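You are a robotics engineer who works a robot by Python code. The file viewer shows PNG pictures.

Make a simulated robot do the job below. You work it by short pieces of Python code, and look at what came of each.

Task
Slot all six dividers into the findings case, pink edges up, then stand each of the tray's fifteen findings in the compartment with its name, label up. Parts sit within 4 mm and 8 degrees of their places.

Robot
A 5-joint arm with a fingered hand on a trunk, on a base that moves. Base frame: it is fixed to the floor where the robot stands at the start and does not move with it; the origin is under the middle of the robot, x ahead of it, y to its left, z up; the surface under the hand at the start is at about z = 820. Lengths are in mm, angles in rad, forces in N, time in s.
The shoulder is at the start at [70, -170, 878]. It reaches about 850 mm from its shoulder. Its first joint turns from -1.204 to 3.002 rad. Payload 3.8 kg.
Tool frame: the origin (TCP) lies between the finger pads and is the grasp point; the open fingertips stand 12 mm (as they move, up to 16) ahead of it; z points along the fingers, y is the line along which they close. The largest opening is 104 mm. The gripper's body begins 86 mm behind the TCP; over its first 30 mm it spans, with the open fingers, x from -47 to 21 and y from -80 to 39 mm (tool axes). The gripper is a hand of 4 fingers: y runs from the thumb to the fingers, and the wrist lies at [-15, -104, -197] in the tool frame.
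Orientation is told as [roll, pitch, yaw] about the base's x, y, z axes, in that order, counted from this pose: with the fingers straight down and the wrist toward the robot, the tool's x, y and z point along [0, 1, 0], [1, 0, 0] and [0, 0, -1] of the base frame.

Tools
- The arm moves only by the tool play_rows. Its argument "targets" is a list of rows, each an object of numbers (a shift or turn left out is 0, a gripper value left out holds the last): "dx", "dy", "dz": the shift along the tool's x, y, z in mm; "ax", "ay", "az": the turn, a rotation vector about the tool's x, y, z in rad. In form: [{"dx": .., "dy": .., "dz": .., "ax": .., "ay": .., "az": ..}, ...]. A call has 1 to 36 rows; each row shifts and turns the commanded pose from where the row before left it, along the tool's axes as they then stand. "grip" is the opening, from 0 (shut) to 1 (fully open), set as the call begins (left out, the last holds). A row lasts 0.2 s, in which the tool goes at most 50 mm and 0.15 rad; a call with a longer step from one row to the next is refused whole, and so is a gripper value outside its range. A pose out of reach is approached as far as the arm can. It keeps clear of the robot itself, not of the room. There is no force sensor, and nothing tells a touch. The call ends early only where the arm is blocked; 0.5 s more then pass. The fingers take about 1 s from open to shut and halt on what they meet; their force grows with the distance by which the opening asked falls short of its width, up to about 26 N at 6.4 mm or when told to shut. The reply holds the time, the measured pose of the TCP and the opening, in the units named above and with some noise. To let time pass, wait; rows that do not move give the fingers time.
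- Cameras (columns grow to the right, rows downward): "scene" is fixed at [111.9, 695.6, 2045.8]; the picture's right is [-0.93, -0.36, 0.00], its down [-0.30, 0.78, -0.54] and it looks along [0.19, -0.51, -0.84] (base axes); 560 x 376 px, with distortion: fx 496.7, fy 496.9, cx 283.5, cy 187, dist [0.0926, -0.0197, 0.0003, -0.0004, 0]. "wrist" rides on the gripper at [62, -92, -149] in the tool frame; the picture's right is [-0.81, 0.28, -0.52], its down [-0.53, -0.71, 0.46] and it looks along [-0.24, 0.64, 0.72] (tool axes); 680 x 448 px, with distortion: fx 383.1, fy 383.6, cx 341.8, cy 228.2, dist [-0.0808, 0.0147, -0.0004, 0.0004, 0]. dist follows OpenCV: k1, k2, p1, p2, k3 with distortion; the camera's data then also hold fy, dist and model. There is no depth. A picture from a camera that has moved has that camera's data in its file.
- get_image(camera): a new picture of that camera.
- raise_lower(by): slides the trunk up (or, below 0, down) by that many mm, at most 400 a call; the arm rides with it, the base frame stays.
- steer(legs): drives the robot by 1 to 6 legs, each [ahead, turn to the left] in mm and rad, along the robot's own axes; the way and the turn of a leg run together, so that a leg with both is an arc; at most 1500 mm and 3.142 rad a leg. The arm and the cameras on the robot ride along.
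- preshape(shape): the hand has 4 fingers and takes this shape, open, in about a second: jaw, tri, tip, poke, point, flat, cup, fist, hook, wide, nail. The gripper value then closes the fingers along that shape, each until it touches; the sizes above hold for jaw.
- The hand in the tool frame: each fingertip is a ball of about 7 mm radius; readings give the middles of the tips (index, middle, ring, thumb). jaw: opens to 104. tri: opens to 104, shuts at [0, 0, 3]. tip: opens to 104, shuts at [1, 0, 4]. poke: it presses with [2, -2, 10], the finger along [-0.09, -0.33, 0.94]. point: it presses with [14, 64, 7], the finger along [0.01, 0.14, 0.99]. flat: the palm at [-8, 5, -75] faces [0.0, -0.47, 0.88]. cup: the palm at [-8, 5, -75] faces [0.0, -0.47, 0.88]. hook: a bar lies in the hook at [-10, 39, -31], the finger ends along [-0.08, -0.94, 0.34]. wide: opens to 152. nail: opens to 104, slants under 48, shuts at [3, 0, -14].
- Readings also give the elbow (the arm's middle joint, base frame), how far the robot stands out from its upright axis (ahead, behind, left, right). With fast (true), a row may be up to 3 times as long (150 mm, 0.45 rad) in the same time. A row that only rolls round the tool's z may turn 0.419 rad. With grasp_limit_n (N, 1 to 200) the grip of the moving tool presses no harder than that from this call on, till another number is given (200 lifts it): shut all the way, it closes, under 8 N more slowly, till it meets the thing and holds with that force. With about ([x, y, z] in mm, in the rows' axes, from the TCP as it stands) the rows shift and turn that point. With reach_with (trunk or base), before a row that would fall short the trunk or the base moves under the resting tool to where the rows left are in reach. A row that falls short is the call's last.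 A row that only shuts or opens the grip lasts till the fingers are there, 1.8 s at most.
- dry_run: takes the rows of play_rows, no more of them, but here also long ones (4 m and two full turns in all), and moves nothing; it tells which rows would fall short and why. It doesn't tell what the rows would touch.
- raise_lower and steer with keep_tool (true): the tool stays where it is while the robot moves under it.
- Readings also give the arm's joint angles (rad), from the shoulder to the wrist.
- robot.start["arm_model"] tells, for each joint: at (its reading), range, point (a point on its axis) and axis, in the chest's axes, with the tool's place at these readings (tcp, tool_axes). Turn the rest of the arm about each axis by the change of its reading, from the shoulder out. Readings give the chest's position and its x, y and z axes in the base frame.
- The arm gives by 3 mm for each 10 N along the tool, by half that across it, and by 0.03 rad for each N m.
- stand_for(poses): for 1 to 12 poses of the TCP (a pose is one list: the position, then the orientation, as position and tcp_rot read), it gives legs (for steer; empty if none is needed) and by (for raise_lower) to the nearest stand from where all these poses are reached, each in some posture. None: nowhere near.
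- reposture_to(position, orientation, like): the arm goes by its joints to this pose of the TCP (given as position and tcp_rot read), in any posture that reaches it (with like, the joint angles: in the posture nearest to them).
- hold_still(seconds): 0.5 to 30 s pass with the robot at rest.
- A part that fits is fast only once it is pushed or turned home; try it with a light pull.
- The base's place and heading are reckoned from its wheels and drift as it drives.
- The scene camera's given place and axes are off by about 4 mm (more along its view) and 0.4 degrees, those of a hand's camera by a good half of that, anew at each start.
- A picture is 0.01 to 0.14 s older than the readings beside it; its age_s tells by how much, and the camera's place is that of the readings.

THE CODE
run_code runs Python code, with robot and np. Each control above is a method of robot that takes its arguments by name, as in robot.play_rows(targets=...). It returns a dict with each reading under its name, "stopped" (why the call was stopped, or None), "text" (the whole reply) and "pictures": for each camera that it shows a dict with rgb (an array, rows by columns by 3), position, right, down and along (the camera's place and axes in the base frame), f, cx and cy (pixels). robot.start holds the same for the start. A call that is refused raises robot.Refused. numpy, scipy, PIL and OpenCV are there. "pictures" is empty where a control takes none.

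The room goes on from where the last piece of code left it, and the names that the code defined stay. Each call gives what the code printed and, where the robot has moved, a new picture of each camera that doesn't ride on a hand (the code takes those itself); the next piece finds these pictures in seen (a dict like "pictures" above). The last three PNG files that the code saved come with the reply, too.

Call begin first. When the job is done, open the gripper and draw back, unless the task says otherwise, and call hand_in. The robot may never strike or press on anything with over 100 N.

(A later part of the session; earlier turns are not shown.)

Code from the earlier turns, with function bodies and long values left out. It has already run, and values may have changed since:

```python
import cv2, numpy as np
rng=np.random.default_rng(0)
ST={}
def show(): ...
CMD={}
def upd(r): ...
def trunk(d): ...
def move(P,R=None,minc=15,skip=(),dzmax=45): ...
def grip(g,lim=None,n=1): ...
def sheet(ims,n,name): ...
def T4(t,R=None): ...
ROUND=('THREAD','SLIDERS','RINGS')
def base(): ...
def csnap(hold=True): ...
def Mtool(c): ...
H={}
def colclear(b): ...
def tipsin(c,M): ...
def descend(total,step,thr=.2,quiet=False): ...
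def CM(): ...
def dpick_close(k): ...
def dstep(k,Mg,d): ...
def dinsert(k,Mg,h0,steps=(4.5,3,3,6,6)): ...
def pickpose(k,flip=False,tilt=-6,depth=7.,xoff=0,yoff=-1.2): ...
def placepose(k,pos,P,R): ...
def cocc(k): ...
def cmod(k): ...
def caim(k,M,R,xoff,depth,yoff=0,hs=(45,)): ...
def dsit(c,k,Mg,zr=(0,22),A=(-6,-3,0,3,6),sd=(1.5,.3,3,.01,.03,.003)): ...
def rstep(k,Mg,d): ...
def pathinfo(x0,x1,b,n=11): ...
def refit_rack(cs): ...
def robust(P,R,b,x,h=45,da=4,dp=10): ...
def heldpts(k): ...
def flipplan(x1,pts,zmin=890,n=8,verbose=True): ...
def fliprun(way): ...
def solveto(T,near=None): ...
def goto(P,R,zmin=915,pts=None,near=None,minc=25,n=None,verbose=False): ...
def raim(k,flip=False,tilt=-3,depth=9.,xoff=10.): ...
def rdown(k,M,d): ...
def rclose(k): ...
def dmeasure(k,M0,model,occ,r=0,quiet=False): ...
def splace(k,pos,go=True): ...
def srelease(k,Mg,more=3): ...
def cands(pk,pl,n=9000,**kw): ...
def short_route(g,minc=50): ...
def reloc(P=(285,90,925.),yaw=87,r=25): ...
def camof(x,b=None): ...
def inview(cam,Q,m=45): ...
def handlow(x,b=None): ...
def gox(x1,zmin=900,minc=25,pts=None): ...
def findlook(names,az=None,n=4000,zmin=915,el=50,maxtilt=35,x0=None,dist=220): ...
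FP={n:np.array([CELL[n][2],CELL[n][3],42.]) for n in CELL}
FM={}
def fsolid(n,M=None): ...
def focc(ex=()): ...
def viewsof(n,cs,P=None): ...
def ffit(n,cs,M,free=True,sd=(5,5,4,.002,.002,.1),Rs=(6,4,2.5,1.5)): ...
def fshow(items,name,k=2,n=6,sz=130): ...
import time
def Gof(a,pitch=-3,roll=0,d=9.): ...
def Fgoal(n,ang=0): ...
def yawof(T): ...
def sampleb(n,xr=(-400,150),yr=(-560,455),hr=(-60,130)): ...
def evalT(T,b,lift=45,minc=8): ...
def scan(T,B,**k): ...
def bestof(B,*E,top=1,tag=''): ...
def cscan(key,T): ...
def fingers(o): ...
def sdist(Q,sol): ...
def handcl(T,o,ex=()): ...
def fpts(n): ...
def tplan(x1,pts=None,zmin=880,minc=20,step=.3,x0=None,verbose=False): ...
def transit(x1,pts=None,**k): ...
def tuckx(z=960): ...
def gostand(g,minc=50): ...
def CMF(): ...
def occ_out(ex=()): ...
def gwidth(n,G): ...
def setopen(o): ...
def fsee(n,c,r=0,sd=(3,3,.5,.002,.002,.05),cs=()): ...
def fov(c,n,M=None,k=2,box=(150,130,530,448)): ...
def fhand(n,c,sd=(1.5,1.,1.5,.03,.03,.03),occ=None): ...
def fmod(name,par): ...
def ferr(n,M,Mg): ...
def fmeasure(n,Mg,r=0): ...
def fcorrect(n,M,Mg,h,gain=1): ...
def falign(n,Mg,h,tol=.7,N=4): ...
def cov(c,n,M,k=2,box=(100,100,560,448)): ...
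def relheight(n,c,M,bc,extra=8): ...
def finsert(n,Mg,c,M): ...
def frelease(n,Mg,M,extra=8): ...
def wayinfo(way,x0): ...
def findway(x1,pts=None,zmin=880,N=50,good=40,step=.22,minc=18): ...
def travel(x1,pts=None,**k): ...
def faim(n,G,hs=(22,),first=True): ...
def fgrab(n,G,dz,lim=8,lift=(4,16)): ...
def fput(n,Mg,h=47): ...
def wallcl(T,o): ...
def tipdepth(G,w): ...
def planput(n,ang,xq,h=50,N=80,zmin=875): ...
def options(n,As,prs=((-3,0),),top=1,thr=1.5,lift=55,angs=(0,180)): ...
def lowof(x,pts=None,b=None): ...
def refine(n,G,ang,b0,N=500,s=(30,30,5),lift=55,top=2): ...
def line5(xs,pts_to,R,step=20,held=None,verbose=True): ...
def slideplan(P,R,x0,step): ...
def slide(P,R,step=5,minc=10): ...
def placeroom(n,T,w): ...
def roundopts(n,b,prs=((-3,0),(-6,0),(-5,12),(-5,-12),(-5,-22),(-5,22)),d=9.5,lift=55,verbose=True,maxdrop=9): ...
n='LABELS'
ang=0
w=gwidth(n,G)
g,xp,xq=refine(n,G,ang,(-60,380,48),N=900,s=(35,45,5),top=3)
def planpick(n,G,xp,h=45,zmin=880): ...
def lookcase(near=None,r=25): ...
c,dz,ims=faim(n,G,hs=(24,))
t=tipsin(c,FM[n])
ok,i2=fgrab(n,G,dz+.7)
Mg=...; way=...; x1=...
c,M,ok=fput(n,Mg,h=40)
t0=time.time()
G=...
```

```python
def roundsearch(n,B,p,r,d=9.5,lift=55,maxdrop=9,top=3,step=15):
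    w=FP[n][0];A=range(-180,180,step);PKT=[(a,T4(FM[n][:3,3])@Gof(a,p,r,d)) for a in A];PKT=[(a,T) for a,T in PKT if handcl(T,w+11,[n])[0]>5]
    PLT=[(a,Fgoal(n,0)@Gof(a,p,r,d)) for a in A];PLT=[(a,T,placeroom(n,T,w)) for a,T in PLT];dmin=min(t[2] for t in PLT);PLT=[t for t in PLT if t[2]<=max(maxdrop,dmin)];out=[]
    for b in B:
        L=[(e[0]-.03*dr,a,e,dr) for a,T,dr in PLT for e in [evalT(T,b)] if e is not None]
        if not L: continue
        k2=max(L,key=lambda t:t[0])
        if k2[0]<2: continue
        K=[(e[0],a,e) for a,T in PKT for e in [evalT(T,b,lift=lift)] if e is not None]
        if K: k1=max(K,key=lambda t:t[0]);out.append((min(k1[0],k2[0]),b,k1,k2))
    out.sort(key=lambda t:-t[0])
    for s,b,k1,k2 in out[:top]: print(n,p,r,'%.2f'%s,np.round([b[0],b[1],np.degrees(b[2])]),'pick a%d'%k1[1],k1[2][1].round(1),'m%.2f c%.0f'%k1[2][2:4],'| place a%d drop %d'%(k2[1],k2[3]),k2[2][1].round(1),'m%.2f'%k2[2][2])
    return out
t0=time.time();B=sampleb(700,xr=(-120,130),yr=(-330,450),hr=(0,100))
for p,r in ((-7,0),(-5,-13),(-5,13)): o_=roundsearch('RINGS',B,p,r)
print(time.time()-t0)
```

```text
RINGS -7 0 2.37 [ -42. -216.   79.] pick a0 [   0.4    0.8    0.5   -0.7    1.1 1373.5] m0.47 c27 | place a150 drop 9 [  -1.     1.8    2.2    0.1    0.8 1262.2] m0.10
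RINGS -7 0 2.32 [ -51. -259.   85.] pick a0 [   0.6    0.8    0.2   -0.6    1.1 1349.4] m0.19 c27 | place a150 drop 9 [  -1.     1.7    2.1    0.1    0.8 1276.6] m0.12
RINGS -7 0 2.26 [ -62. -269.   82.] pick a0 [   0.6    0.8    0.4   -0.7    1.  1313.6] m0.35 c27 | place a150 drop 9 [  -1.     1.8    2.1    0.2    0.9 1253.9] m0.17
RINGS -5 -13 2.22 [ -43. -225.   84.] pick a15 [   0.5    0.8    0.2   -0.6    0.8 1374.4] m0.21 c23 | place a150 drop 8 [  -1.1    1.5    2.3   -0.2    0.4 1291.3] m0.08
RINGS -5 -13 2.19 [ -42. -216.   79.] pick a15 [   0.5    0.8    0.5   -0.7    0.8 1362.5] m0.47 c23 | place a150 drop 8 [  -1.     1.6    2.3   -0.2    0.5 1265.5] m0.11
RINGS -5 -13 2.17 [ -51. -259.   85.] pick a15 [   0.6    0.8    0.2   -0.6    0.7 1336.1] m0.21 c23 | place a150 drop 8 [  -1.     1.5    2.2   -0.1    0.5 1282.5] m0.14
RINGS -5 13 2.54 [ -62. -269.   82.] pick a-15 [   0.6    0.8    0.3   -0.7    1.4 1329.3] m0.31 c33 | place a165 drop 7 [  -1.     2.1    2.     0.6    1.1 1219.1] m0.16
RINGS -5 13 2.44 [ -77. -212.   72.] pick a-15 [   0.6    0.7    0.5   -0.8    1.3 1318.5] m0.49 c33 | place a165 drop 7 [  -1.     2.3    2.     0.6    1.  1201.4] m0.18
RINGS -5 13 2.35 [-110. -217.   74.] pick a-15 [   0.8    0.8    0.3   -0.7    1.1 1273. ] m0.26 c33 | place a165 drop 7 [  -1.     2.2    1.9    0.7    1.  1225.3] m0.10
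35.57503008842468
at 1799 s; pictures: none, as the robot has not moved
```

```python
n='RINGS';B=[np.array([-62,-269,np.radians(82)])+rng.normal(0,1,3)*[30,40,.08] for i in range(250)];B=[b for b in B if colclear(b)>40]
o_=roundsearch(n,B,-5,16,d=10,step=10,maxdrop=8);s,b_,k1,k2=o_[0];g=(b_[0],b_[1],np.degrees(b_[2]));FM[n]=T4(FM[n][:3,3]);G=Gof(k1[1],-5,16,10);ang=k2[1]-k1[1];xp,xq=k1[2][1],k2[2][1];w=gwidth(n,G)
gostand(g,minc=60);c=lookcase(near=xq);x1,way=planpick(n,G,xp);print(solveto(T4([0,0,50])@Fgoal(n,ang)@G,near=xq))
```

```text
RINGS -5 16 2.77 [ -18. -288.   87.] pick a-20 [   0.3    0.8    0.6   -0.8    1.7 1366.1] m0.54 c39 | place a160 drop 8 [  -1.     2.1    2.     0.5    1.2 1212.9] m0.19
RINGS -5 16 2.76 [ -13. -297.   86.] pick a-20 [   0.3    0.8    0.6   -0.8    1.7 1359.4] m0.60 c39 | place a160 drop 8 [  -0.9    2.1    2.1    0.5    1.2 1197.8] m0.24
RINGS -5 16 2.75 [ -39. -302.   85.] pick a-20 [   0.5    0.8    0.5   -0.8    1.6 1326.4] m0.51 c39 | place a160 drop 8 [  -0.9    2.1    2.     0.6    1.2 1195.4] m0.24
Traceback (most recent call last):
  File "code199", line 3, in <module>
    gostand(g,minc=60);c=lookcase(near=xq);x1,way=planpick(n,G,xp);print(solveto(T4([0,0,50])@Fgoal(n,ang)@G,near=xq))
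    ~~~~~~~^^^^^^^^^^^
  File "code166", line 37, in gostand
    transit(tuckx(),zmin=895);short_route(g,minc);show()
                              ~~~~~~~~~~~^^^^^^^^
  File "code144", line 3, in short_route
    l=route(g,minc=minc);print(np.round(l,2).tolist(),np.round(sweep(l)[:2]));runroute(l)
  File "code81", line 23, in route
    raise RuntimeError('no route')
RuntimeError: no route
at 1806 s; pictures: scene
```

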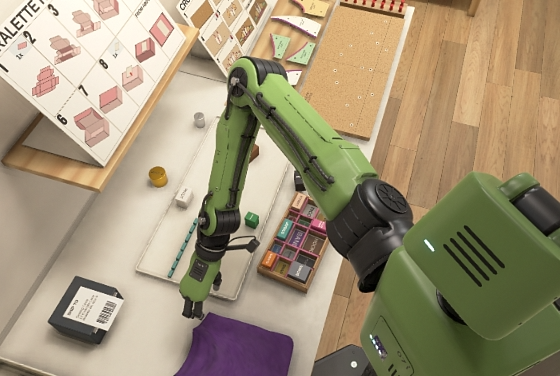

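```python
trunk(60);short_route(g,60);show();c=lookcase(near=xq);x1,way=planpick(n,G,xp);print(solveto(T4([0,0,50])@Fgoal(n,ang)@G,near=xq))
```

```text
[[0.0, 0.82], [-662.71, 0.0], [0.0, -0.11]] [63. 57.]
tcp [ 326.296   21.66  1019.5  ] rpy [  0.1   0.1 124.3] open 52.6 base [ -22.1 -278.5   86.5] q [  -0.995    1.635    2.056   -0.131    1.133 1456.   ] t 1815.6
 way: clear 125 tilt 3 len 0.4 n=2
rel [-0.35  7.79  0.47  1.  ] score 0.87 1564 0.77 0.28
tcp [321.755 122.962 919.9  ] rpy [ -0.1  -2.9 123.1] open 52.5 base [ -28.7 -282.    85.5] q [  -0.803    1.965    2.018   -0.051    1.522 1260.9  ] t 1821.5
[   0.38    0.81    0.54   -0.77    1.67 1404.5 ] 47
 way: clear 48 tilt 19 len 1.9 n=10
[([413, 146, 911], 135), ([504, 134, 923], 132), ([581, 87, 924], 122), ([630, 15, 923], 106), ([640, -72, 922], 105), ([684, -46, 929], 79), ([715, -24, 933], 61), ([734, -2, 924], 48), ([741, 24, 907], 49), ([735, 56, 893], 51)]
[  -0.974    2.084    2.026    0.481    1.175 1266.54 ]
at 1822 s; pictures: scene
```

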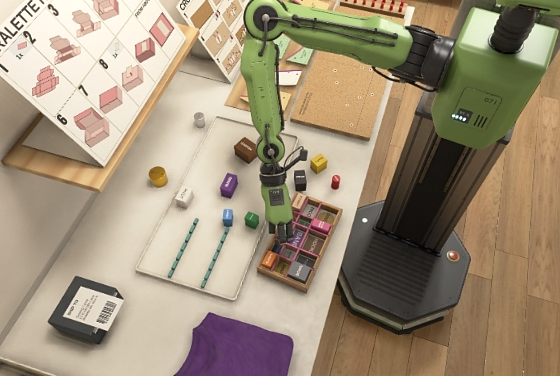

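```python
setopen(w+11);fliprun(way);trunk(x1[5]-CMD['zc']);c,dz,ims=faim(n,G,hs=(24,))
ok,i2=fgrab(n,G,dz+.3);sheet(ims+i2,2,'o.png');print(ok)
if ok: Mg,x1,way=planput(n,ang,xq,h=50)
```

```text
open 57.3 gap 58.4 [[8.7, 35.8, 4.6], [-8.6, 36.1, 3.9], [-0.3, -37.0, 2.9]]
 see RINGS [-0.1  0.6 -0.2  0. ] 0.92 97 [0.223 0.091 0.001]
 see RINGS [-0.1 -0.5  0.   0. ] 0.97 91 [0.258 0.091 0.001]
 aim [ -1.1  -0.4 -24. ] [[37.5, -3.6, 18.5], [32.4, -19.6, 14.3], [-33.7, 12.4, 11.3]]
  in hand [-0.8 -0.3 -0.1] [-0.3  0.1 -0.1] 71 0.89 open 57.3 tips [[37.2, -3.6, -5.4], [32.1, -19.6, -9.5], [-34.1, 12.5, -12.6]]
  in hand [-0.3 -0.7  0.4] [-0.3 -0.2 -0.1] 66 0.92 open 42.0 tips [[28.4, -0.5, -6.3], [23.5, -16.8, -11.3], [-27.2, 10.2, -12.3]]
  in hand [-0.3 -0.9  0.4] [ 0.2 -0.8 -0.1] 66 0.91 open 42.0 tips [[28.3, -0.3, -6.5], [23.3, -16.7, -11.3], [-27.3, 10.3, -12.1]]
  in hand [-0.3 -0.9  0.3] [ 0.5 -0.6 -0.1] 66 0.95 open 42.0 tips [[28.3, -0.4, -6.3], [23.3, -16.8, -11.1], [-27.3, 10.2, -12.1]]
True
[  -0.98    2.08    2.03    0.46    1.16 1269.36]
 way: clear 39 tilt 16 len 2.4 n=12
[([732, 56, 913], 50), ([712, 58, 916], 64), ([674, 57, 942], 68), ([619, 51, 934], 96), ([551, 36, 927], 138), ([471, 10, 923], 179), ([384, -27, 929], 189), ([373, 7, 971], 181), ([346, 29, 1007], 147), ([310, 36, 971], 131), ([272, 28, 997], 140), ([238, 6, 1020], 165)]
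at 1854 s; pictures: scene, o.png
```

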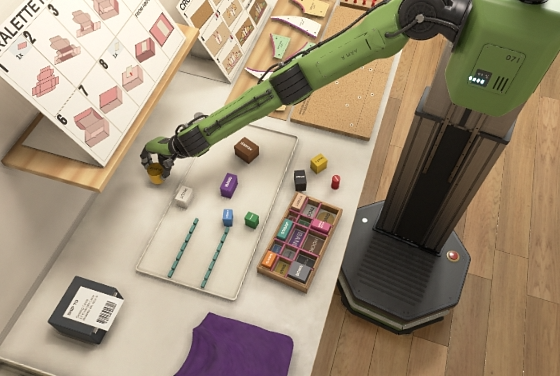

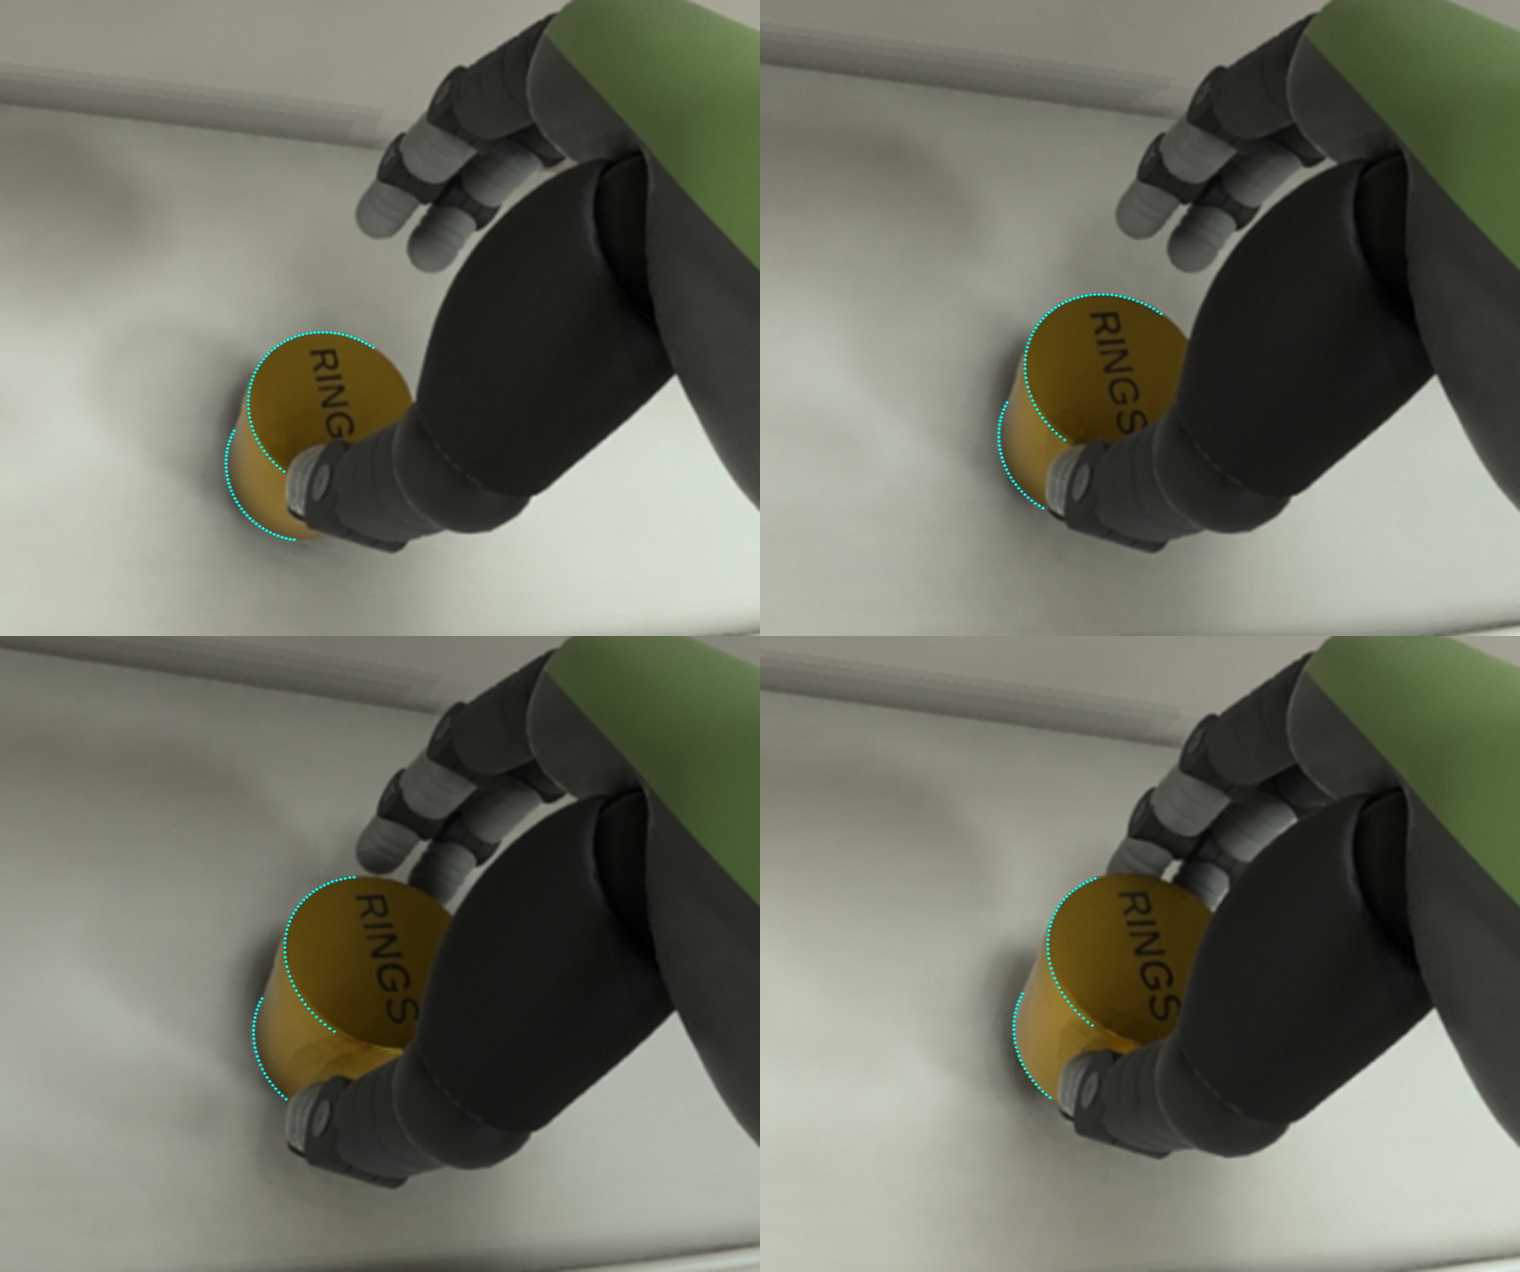

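```python
fliprun(way);trunk(x1[5]-CMD['zc']);c,M,ok=fput(n,Mg)
def here(n,As,prs=((-3,0),),d=9,b=None):
    b=base() if b is None else b;out=[]
    for a in As:
        for p,r in prs:
            G=Gof(a,p,r,d);e1=evalT(FM[n]@G,b,lift=52)
            if e1 is None: continue
            for ang in (0,180):
                T=Fgoal(n,ang)@G;e2=evalT(T,b,lift=52)
                if e2 is not None:
                    w=gwidth(n,G);out.append((min(e1[0],e2[0]),G,ang,e1[1],e2[1]));print(n,a,p,r,ang,'%.2f %.2f'%(e1[0],e2[0]),e1[1].round(1),e2[1].round(1),'m %.2f %.2f'%(e1[2],e2[2]),handcl(FM[n]@G,w+11,[n]),'drop',placeroom(n,T,w))
    out.sort(key=lambda t:-t[0]);return out
if ok:
    for m in ('HOOKS','PLUSH','CHALK'): here(m,(0,180),((-3,0),(-3,8),(-3,-8)))
    roundopts('THREAD',base(),prs=((-3,0),),d=9)
```

```text
in hand [-0.7 -1.8  0.3] [ 2.1 -1.5 -0.1] 66 0.89 open 42.0 tips [[28.6, 0.3, -6.8], [23.5, -16.2, -11.0], [-27.1, 10.8, -12.1]]
rel [ 0.36  1.4   0.96 -0.08] score 0.81 477 0.75 0.28
  => bottom [-0.1  1.3 49.6] rot [ 1.9 -0.9  0. ] hand [-0.2  -0.02 -0.1 ]
  in hand [-0.8 -1.4 -0. ] [ 1.3 -1.5 -0.1] 64 0.91 open 40.9 tips [[28.8, 0.1, -6.5], [24.7, -15.1, -11.2], [-26.2, 11.6, -12.5]]
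rel [-0.58 -0.28  0.98  0.  ] score 0.00 490 0.77 0.3
  => bottom [-0.5 -0.3 47.1] rot [-0.9 -0.9 -0. ] hand [-0.08 -0.01  0.02]
 release height 8.6
  in hand [-0.4 -1.3 -0.5] [ 0.7 -0.9 -0.1] 64 0.91 open 40.9 tips [[28.4, 0.0, -5.7], [24.4, -15.1, -10.6], [-26.5, 11.6, -12.2]]
rel [-0.27 -0.53  0.91  0.07] score 0.00 390 0.78 0.24
  => bottom [ 0.1 -0.6 30.1] rot [-1.5 -0.3 -0. ] hand [-0.01  0.02  0.19]
  in hand [ 0.2 -1.2 -1. ] [ 0.4 -0.  -0.1] 64 0.88 open 40.9 tips [[27.9, -0.1, -4.7], [24.0, -15.1, -9.8], [-26.9, 11.5, -12.0]]
rel [ 0.24  0.56  0.41 -0.08] score 0.00 361 0.78 0.25
  => bottom [-0.2 -1.3 21.6] rot [-1.9  0.7  0. ] hand [ 0.   -0.11 -0.04]
  in hand [ 0.5 -1.  -1.1] [ 0.   0.8 -0.1] 63 0.81 open 40.5 tips [[27.6, -0.2, -4.3], [23.8, -15.3, -9.5], [-28.0, 12.2, -11.4]]
rel [ 0.15 -0.58  0.75 -0.02] score 0.00 322 0.77 0.26
  => bottom [-0.4 -0.9 15. ] rot [-2.2  1.4  0. ] hand [-0.11 -0.07 -0.03]
  in hand [ 0.6 -1.2 -0.9] [-0.1  0.5 -0.1] 60 0.9 open 41.5 tips [[27.5, 0.0, -4.6], [23.1, -15.9, -8.4], [-27.7, 10.8, -11.6]]
rel [-0.05  0.4   0.69  0.02] score 0.00 304 0.76 0.24
  => bottom [-0.4 -0.6  9.4] rot [-2.3  1.2  0. ] hand [ 0.   -0.11 -0.04]
 released 52.8 [ 33.   32.6 -35.8]
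rel [-0.34  0.14  0.76  0.1 ] score 0.00 433 0.81 0.27
 sits [ 0.3  1.2 -0.1] [ 0.1  0.2 -0. ] 0.82 67
RINGS done
CHALK 0 -3 -8 180 2.55 2.50 [   0.1    0.7    1.7   -1.6    1.1 1282.7] [  -0.7    2.2    1.7    0.9    0.9 1104. ] m 0.38 0.33 (8.9, 'NEEDLES') drop 5.0
THREAD -3 0 pick a90 2.76 [  -1.     0.5    2.1   -0.4    0.5 1400.3] m0.19 c121 | place a170 2.65 drop 5 [  -1.     2.     1.8    0.6    0.8 1247.5] m0.14
at 1888 s; pictures: scene, o.png
```

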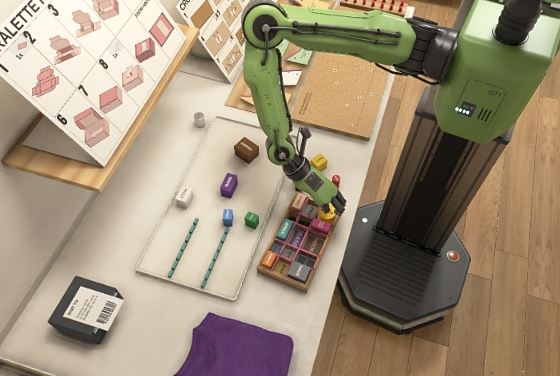

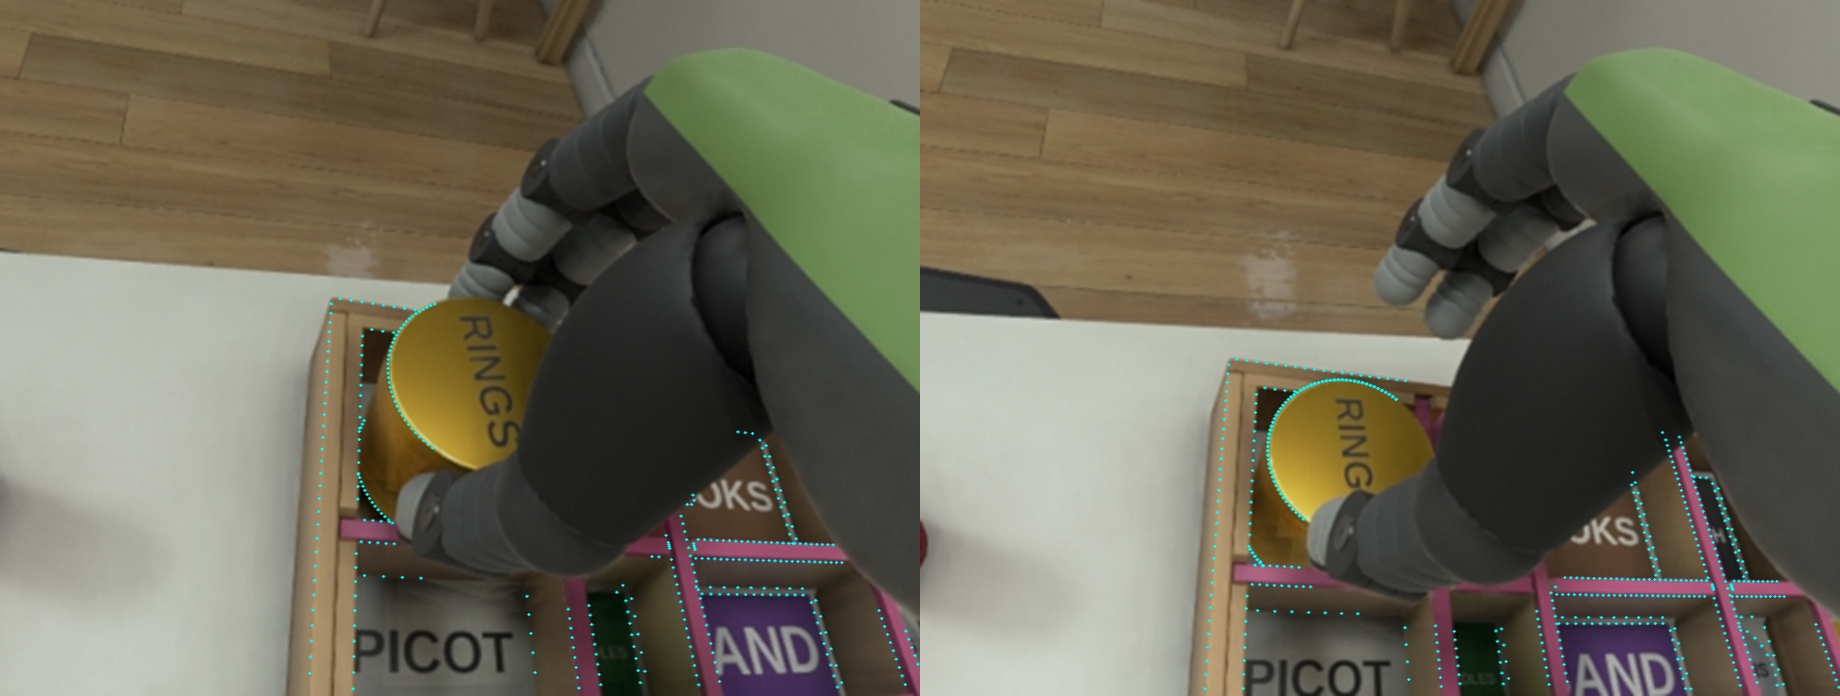

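```python
def fgrab(n,G,dz,lim=8,lift=(4,16)):
    w=gwidth(n,G);sq=10.5 if n in ROUND else 8;trunk(-(dz-8));ok=descend(8,4,thr=.6,quiet=True);c=csnap();H['Mt']=np.linalg.inv(Mtool(c))@FM[n];M=fhand(n,c,sd=(1,1,.5,.002,.002,.02),occ=focc([n]));ims=[fov(c,n,M)]
    grip((w-sq)/104,lim=lim,n=4);upd(robot.hold_still(seconds=1.));c=csnap();M=fhand(n,c,occ=focc([n]))
    for d in lift:
        trunk(d);upd(robot.hold_still(seconds=.6));c=csnap();M=fhand(n,c,occ=focc([n]))
    ims.append(fov(c,n,M));E=G@H['Mt'];ok=E[2,3]>-2.5 and H['inl']>.5 and ST['opening']>w-sq+.3
    if ok: H['from']=FM.pop(n)
    return ok,ims
n='THREAD';o_=roundopts(n,base(),prs=((-3,0),),d=9);s,p,r,k1,k2=o_[0];FM[n]=T4(FM[n][:3,3]);FM[n][2,3]=861.2;G=Gof(k1[1],p,r,9);ang=k2[1]-k1[1];xp,xq=k1[2][1],k2[2][1];w=gwidth(n,G)
x1,way=planpick(n,G,xp);setopen(w+12);fliprun(way);trunk(x1[5]-CMD['zc']);c,dz,ims=faim(n,G,hs=(22,));sheet(ims,2,'o.png')
```

```text
THREAD -3 0 pick a90 2.76 [  -1.     0.5    2.1   -0.4    0.5 1400.3] m0.19 c121 | place a170 2.65 drop 5 [  -1.     2.     1.8    0.6    0.8 1247.5] m0.14
[  -0.96    0.53    2.07   -0.39    0.47 1446.96] 167
 way: clear 78 tilt 13 len 1.5 n=7
[([254, 8, 899], 138), ([269, 4, 922], 132), ([282, -8, 923], 156), ([290, -27, 923], 168), ([288, -54, 922], 172), ([274, -84, 920], 177), ([247, -116, 894], 161)]
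 open 35.8 gap 36.3 [[8.8, 25.2, 3.9], [-9.0, 24.8, 4.3], [-0.1, -25.9, 3.0]]
 see THREAD [ 1.1  1.3  0.3 -0. ] 0.58 71 [0.182 0.305 0.001]
 see THREAD [-0.1 -0.8  0.4  0. ] 0.8 64 [0.166 0.272 0.001]
 aim [  0.   -1.1 -21.6] [[-8.9, 26.2, 13.5], [8.9, 25.9, 13.2], [0.2, -24.8, 11.6]]
at 1907 s; pictures: scene, o.png
```

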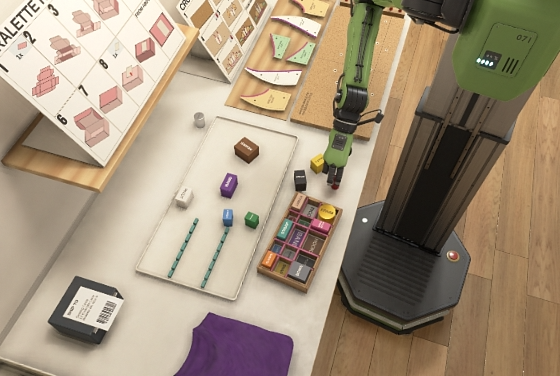

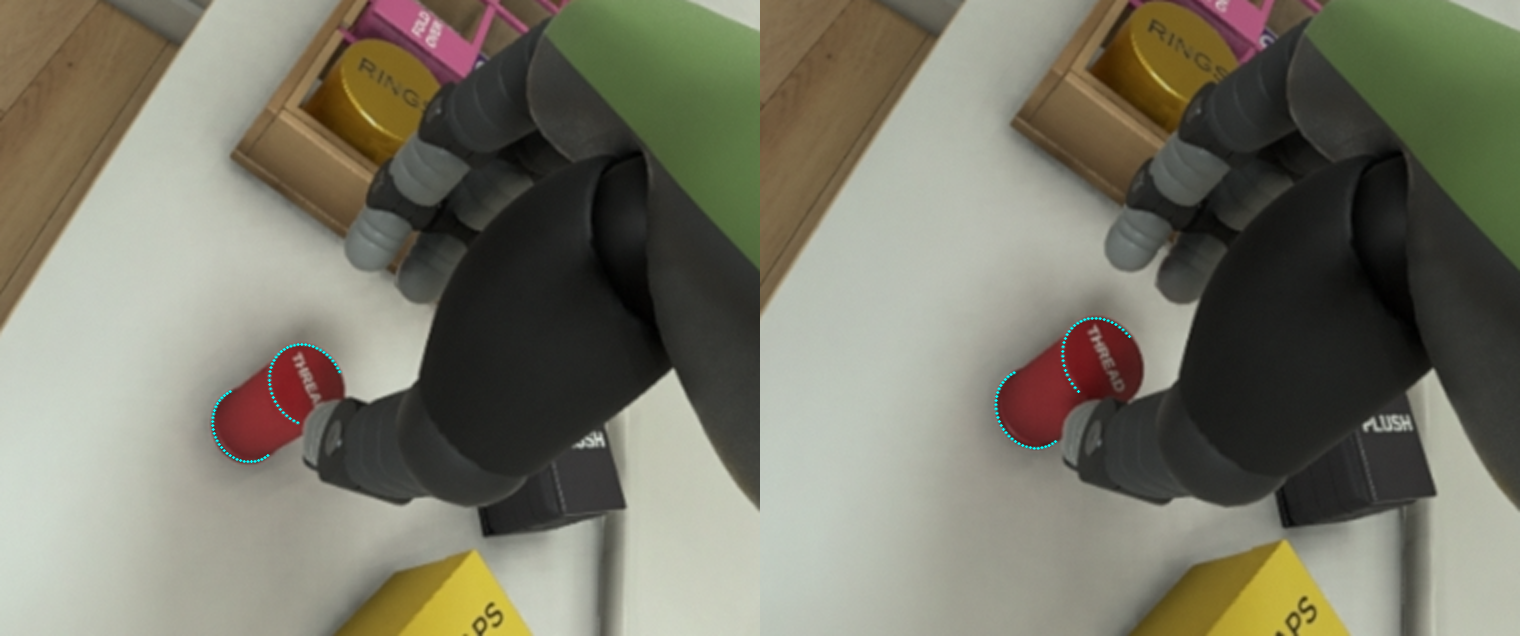

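```python
move(CMD['P']-CMD['R'][:,1]*1.6*np.array([1,1,0]),CMD['R']);ok,ims=fgrab(n,G,dz+.3);sheet(ims,2,'o.png');print(ok)
if ok: Mg,x1,way=planput(n,ang,xq,h=50)
```

```text
in hand [0.3 0.8 0.2] [-0.1  0.1 -0. ] 39 0.92 open 35.8 tips [[-9.1, 24.4, -8.2], [8.7, 24.0, -8.6], [-0.2, -26.7, -10.1]]
  in hand [1.3 1.2 1.5] [-0.6  1.8 -0. ] 28 0.96 open 20.0 tips [[-9.2, 15.3, -10.3], [7.1, 15.5, -9.2], [-1.3, -16.3, -10.3]]
  in hand [1.5 1.3 1.7] [-0.7  1.4 -0. ] 30 1.0 open 18.4 tips [[-9.4, 15.2, -10.4], [7.0, 15.5, -9.4], [-0.5, -17.2, -11.2]]
  in hand [0.9 1.4 1.5] [-0.3  1.2 -0. ] 29 1.0 open 17.2 tips [[-8.9, 15.0, -10.3], [7.8, 15.5, -9.3], [-0.8, -17.2, -10.6]]
True
[  -1.01    2.02    1.8     0.55    0.79 1298.36]
 way: clear 79 tilt 12 len 1.5 n=7
[([284, -94, 950], 210), ([311, -69, 970], 225), ([329, -43, 992], 203), ([338, -18, 1017], 160), ([340, 6, 961], 133), ([335, 27, 986], 135), ([325, 44, 1012], 155)]
at 1918 s; pictures: scene, o.png
```

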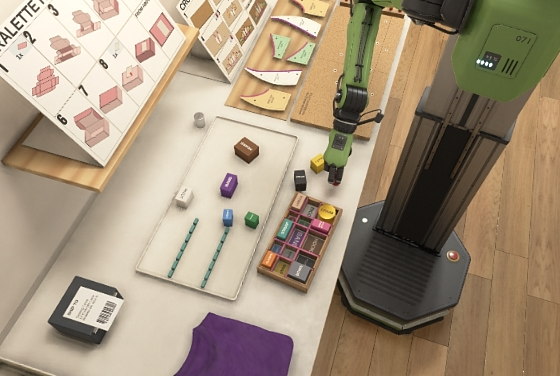

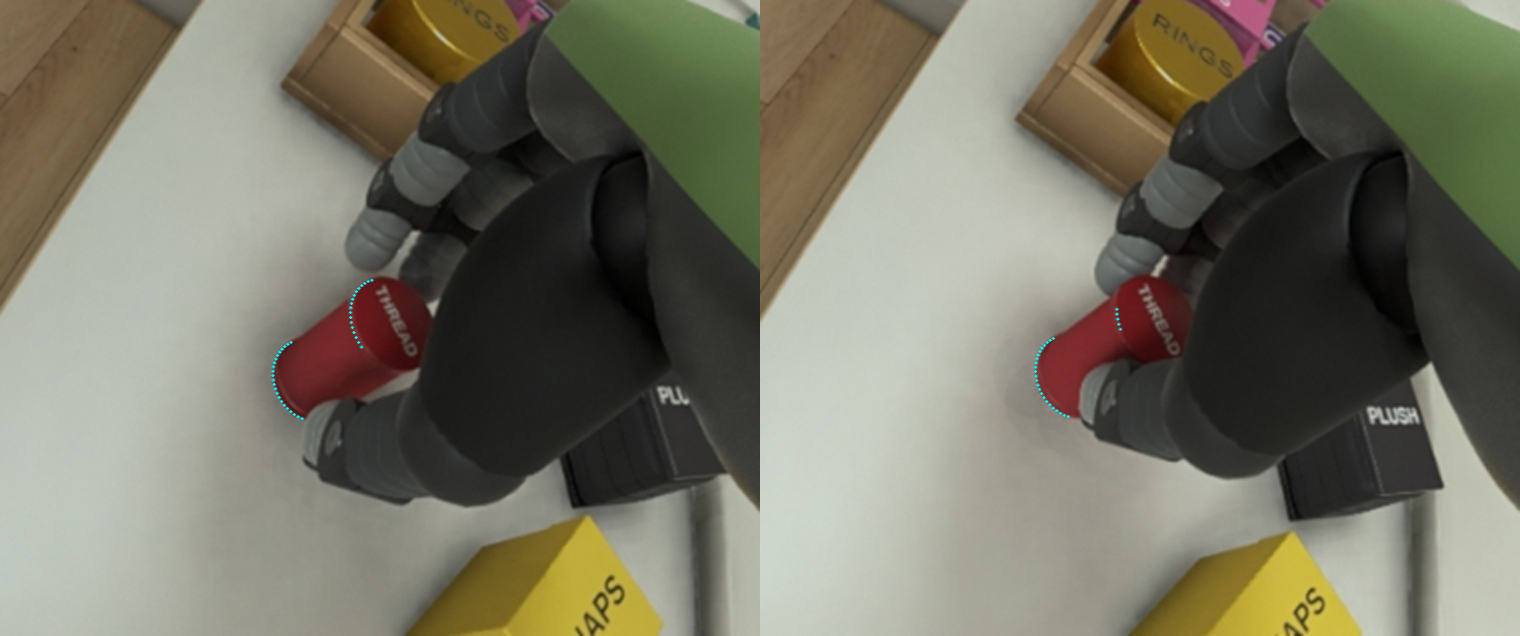

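```python
fliprun(way);trunk(x1[5]-CMD['zc']);c,M,ok=fput(n,Mg)
```

```text
in hand [1.3 1.5 2.2] [-1.   2.1 -0. ] 27 0.89 open 19.3 tips [[-9.7, 14.0, -10.9], [8.0, 15.3, -10.3], [-1.3, -16.4, -11.1]]
rel [-0.08 -0.96  0.38 -0.01] score 0.79 1139 0.71 0.33
  => bottom [ 0.3 -0.2 50.4] rot [-0.8  0.8  0. ] hand [ 0.1  -0.13 -0.09]
 release height 7.4
  in hand [1.4 1.5 2.3] [-1.2  2.  -0. ] 27 0.67 open 19.3 tips [[-9.8, 14.1, -11.0], [7.9, 15.4, -10.4], [-1.4, -16.3, -11.3]]
rel [-0.13  0.77  0.93 -0.04] score 0.00 1033 0.72 0.37
  => bottom [ 0.1 -0.9 30.7] rot [-1.1  0.7  0. ] hand [ 0.1  -0.13 -0.09]
  in hand [1.1 1.6 2.3] [-1.5  2.8 -0. ] 27 0.81 open 20.2 tips [[-8.7, 13.8, -10.9], [7.4, 15.6, -9.5], [-1.0, -16.3, -11.4]]
rel [ 0.23 -0.05  0.36  0.14] score 0.00 987 0.68 0.39
  => bottom [-0.3 -0.6 23.4] rot [-1.5  1.5  0. ] hand [ 0.1  -0.13 -0.09]
  in hand [1.1 1.6 2.3] [-1.5  2.8 -0. ] 4 0 open 21.1 tips [[-8.7, 13.8, -10.9], [7.4, 15.6, -9.5], [-0.1, -16.9, -11.3]]
rel [ 0.35 -0.49 -0.01 -0.01] score 0.00 930 0.7 0.42
  => bottom [-0.6 -0.6 14.8] rot [-1.5  1.5  0. ] hand [ 0.03 -0.17 -0.09]
  in hand [1.1 1.6 2.3] [-1.5  2.8 -0. ] 3 0 open 21.2 tips [[-8.7, 13.8, -10.9], [7.4, 15.6, -9.5], [-0.1, -16.9, -11.3]]
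rel [-0.35 -0.08  0.91 -0.08] score 0.00 884 0.72 0.37
  => bottom [-0.5 -0.8  7.4] rot [-1.5  1.5  0. ] hand [ 0.03 -0.17 -0.09]
 released 28.6 [ 19.4  21.4 -20.1]
rel [ 0.06  0.22 -0.23  0.  ] score 0.00 1034 0.71 0.38
 sits [-0.2  1.   0.1] [ 0.2 -0.   0. ] 0.92 37
THREAD done
at 1941 s; pictures: scene, o.png
```

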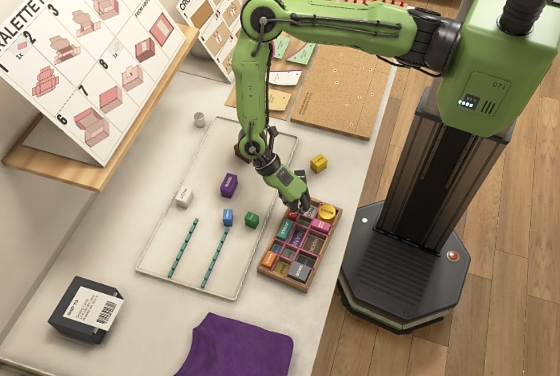

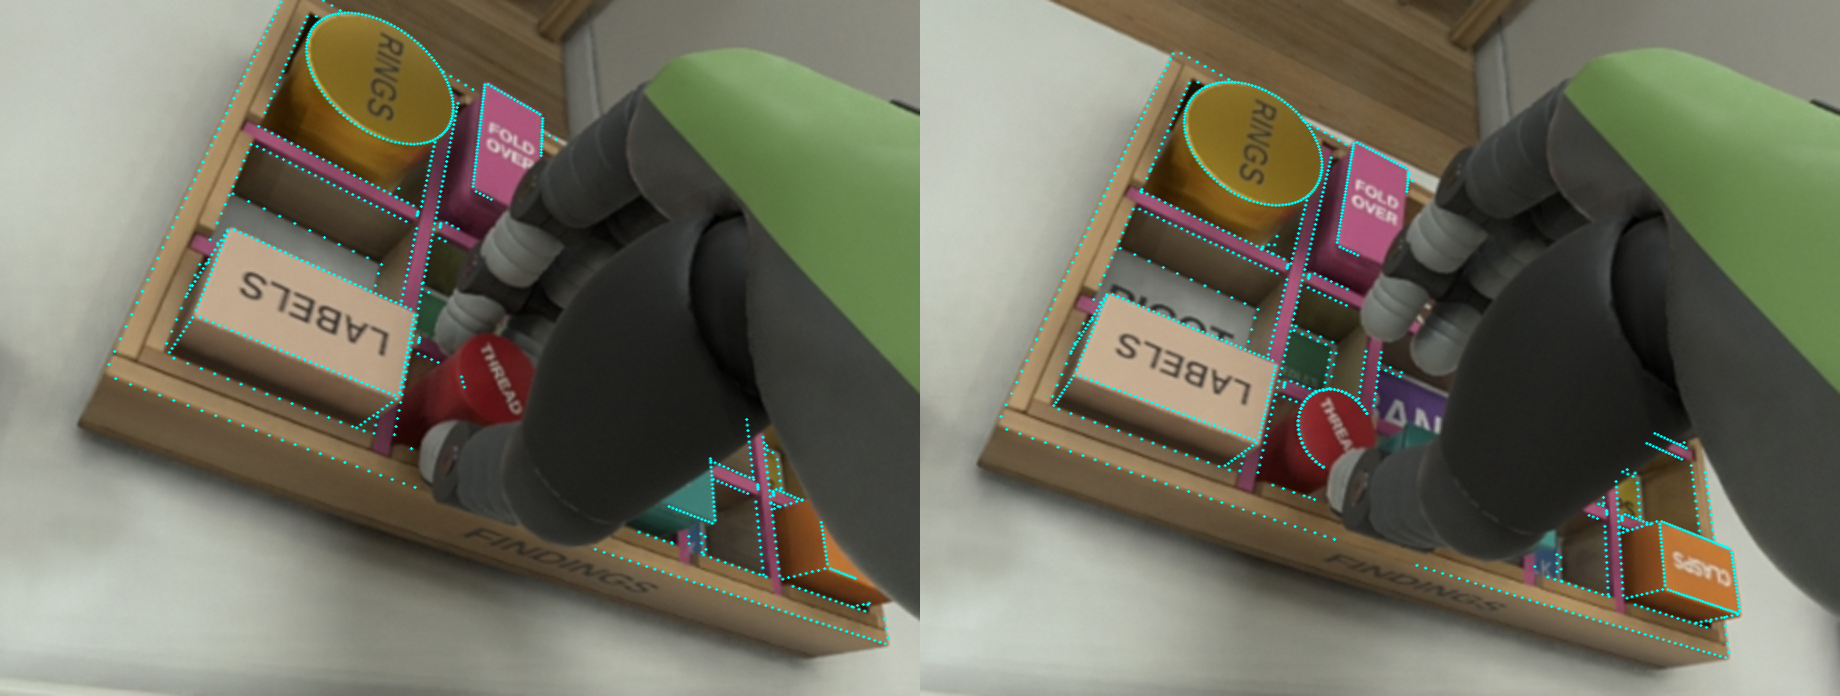

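```python
def getit(n,G,ang,xp,xq,h=22,op=11):
    w=gwidth(n,G);x1,way=planpick(n,G,xp,zmin=882);setopen(w+op);fliprun(way);trunk(x1[5]-CMD['zc']);c,dz,ims=faim(n,G,hs=(h,))
    print(' hand clearance',handcl(FM[n]@G,w+op+1,[n]));assert handcl(FM[n]@G,w+op+1,[n])[0]>2
    ok,i2=fgrab(n,G,dz+.3);sheet(ims+i2,2,'w.png');assert ok
    return planput(n,ang,xq,h=50,zmin=876)
n='CHALK';o_=here(n,(0,),((-3,-6),(-3,-8),(-3,-11)));s,G,ang,xp,xq=o_[0]
Mg,x1,way=getit(n,G,ang,xp,xq)
```

```text
CHALK 0 -3 -8 180 2.55 2.51 [   0.1    0.7    1.7   -1.6    1.1 1282.8] [  -0.7    2.2    1.7    0.9    0.9 1104.7] m 0.38 0.33 (8.9, 'NEEDLES') drop 5.0
CHALK 0 -3 -11 180 2.38 2.64 [   0.1    0.7    1.8   -1.7    1.1 1250.8] [  -0.7    2.2    1.7    0.8    0.9 1117.4] m 0.26 0.37 (8.4, 'NEEDLES') drop 5.0
[   0.06    0.69    1.74   -1.62    1.14 1327.66] 140
 way: clear 123 tilt 33 len 2.2 n=10
[([372, 91, 924], 142), ([422, 126, 935], 133), ([472, 146, 948], 131), ([517, 153, 957], 132), ([552, 149, 959], 134), ([574, 138, 953], 124), ([579, 125, 939], 128), ([566, 115, 919], 145), ([535, 110, 899], 146), ([488, 111, 919], 152)]
 open 33.7 gap 35.9 [[9.1, 23.8, 4.2], [-7.7, 25.2, 4.0], [0.1, -26.0, 2.7]]
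trunk differs 1339.7528380880408 1336.2
 see CHALK [ 0.4  1.   0.1 -0.2] 0.85 145 [0.265 0.102 0.007]
 see CHALK [-0.9 -0.7  0.1  0.1] 0.84 121 [0.287 0.107 0.007]
 aim [ -1.1  -0.8 -21.5] [[25.1, 9.3, 11.8], [26.4, -7.3, 14.4], [-24.7, 0.7, 11.9]]
 see CHALK [ 0.4 -0.   0.2  0.1] 0.81 123 [0.288 0.105 0.007]
 aim [  0.6   0.3 -21.5] [[23.1, 8.9, 11.8], [24.4, -7.8, 14.3], [-26.8, 0.3, 11.9]]
 hand clearance (9.1, 'NEEDLES')
  in hand [ 0.2 -0.7  0.5] [-0.2  0.1 -0.1] 79 0.86 open 33.7 tips [[23.6, 9.7, -10.1], [24.9, -6.9, -7.5], [-26.2, 0.9, -10.1]]
  in hand [-0.3 -1.2 -0.2] [-1.1  0.4  1. ] 74 0.86 open 20.3 tips [[17.1, 9.9, -8.9], [17.6, -8.7, -7.5], [-18.1, 1.3, -9.2]]
  in hand [-0.4 -1.7 -0.5] [-1.  -0.1  1.9] 72 0.92 open 20.6 tips [[17.3, 10.2, -8.7], [17.5, -8.4, -7.3], [-17.5, 2.4, -9.0]]
  in hand [-0.3 -2.1 -0.7] [0.2 0.1 2.9] 71 0.83 open 20.6 tips [[15.5, 10.3, -9.4], [17.3, -8.5, -6.9], [-18.0, 2.8, -8.5]]
[  -0.74    2.21    1.69    0.8     0.93 1169.09]
 way: clear 56 tilt 39 len 2.4 n=12
[([536, 122, 962], 126), ([572, 136, 993], 86), ([592, 153, 1026], 56), ([597, 173, 971], 96), ([588, 193, 998], 87), ([565, 210, 1017], 94), ([533, 222, 952], 119), ([493, 226, 956], 116), ([450, 220, 954], 121), ([406, 204, 949], 131), ([365, 178, 943], 140), ([330, 145, 941], 158)]
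at 1969 s; pictures: scene, w.png
```

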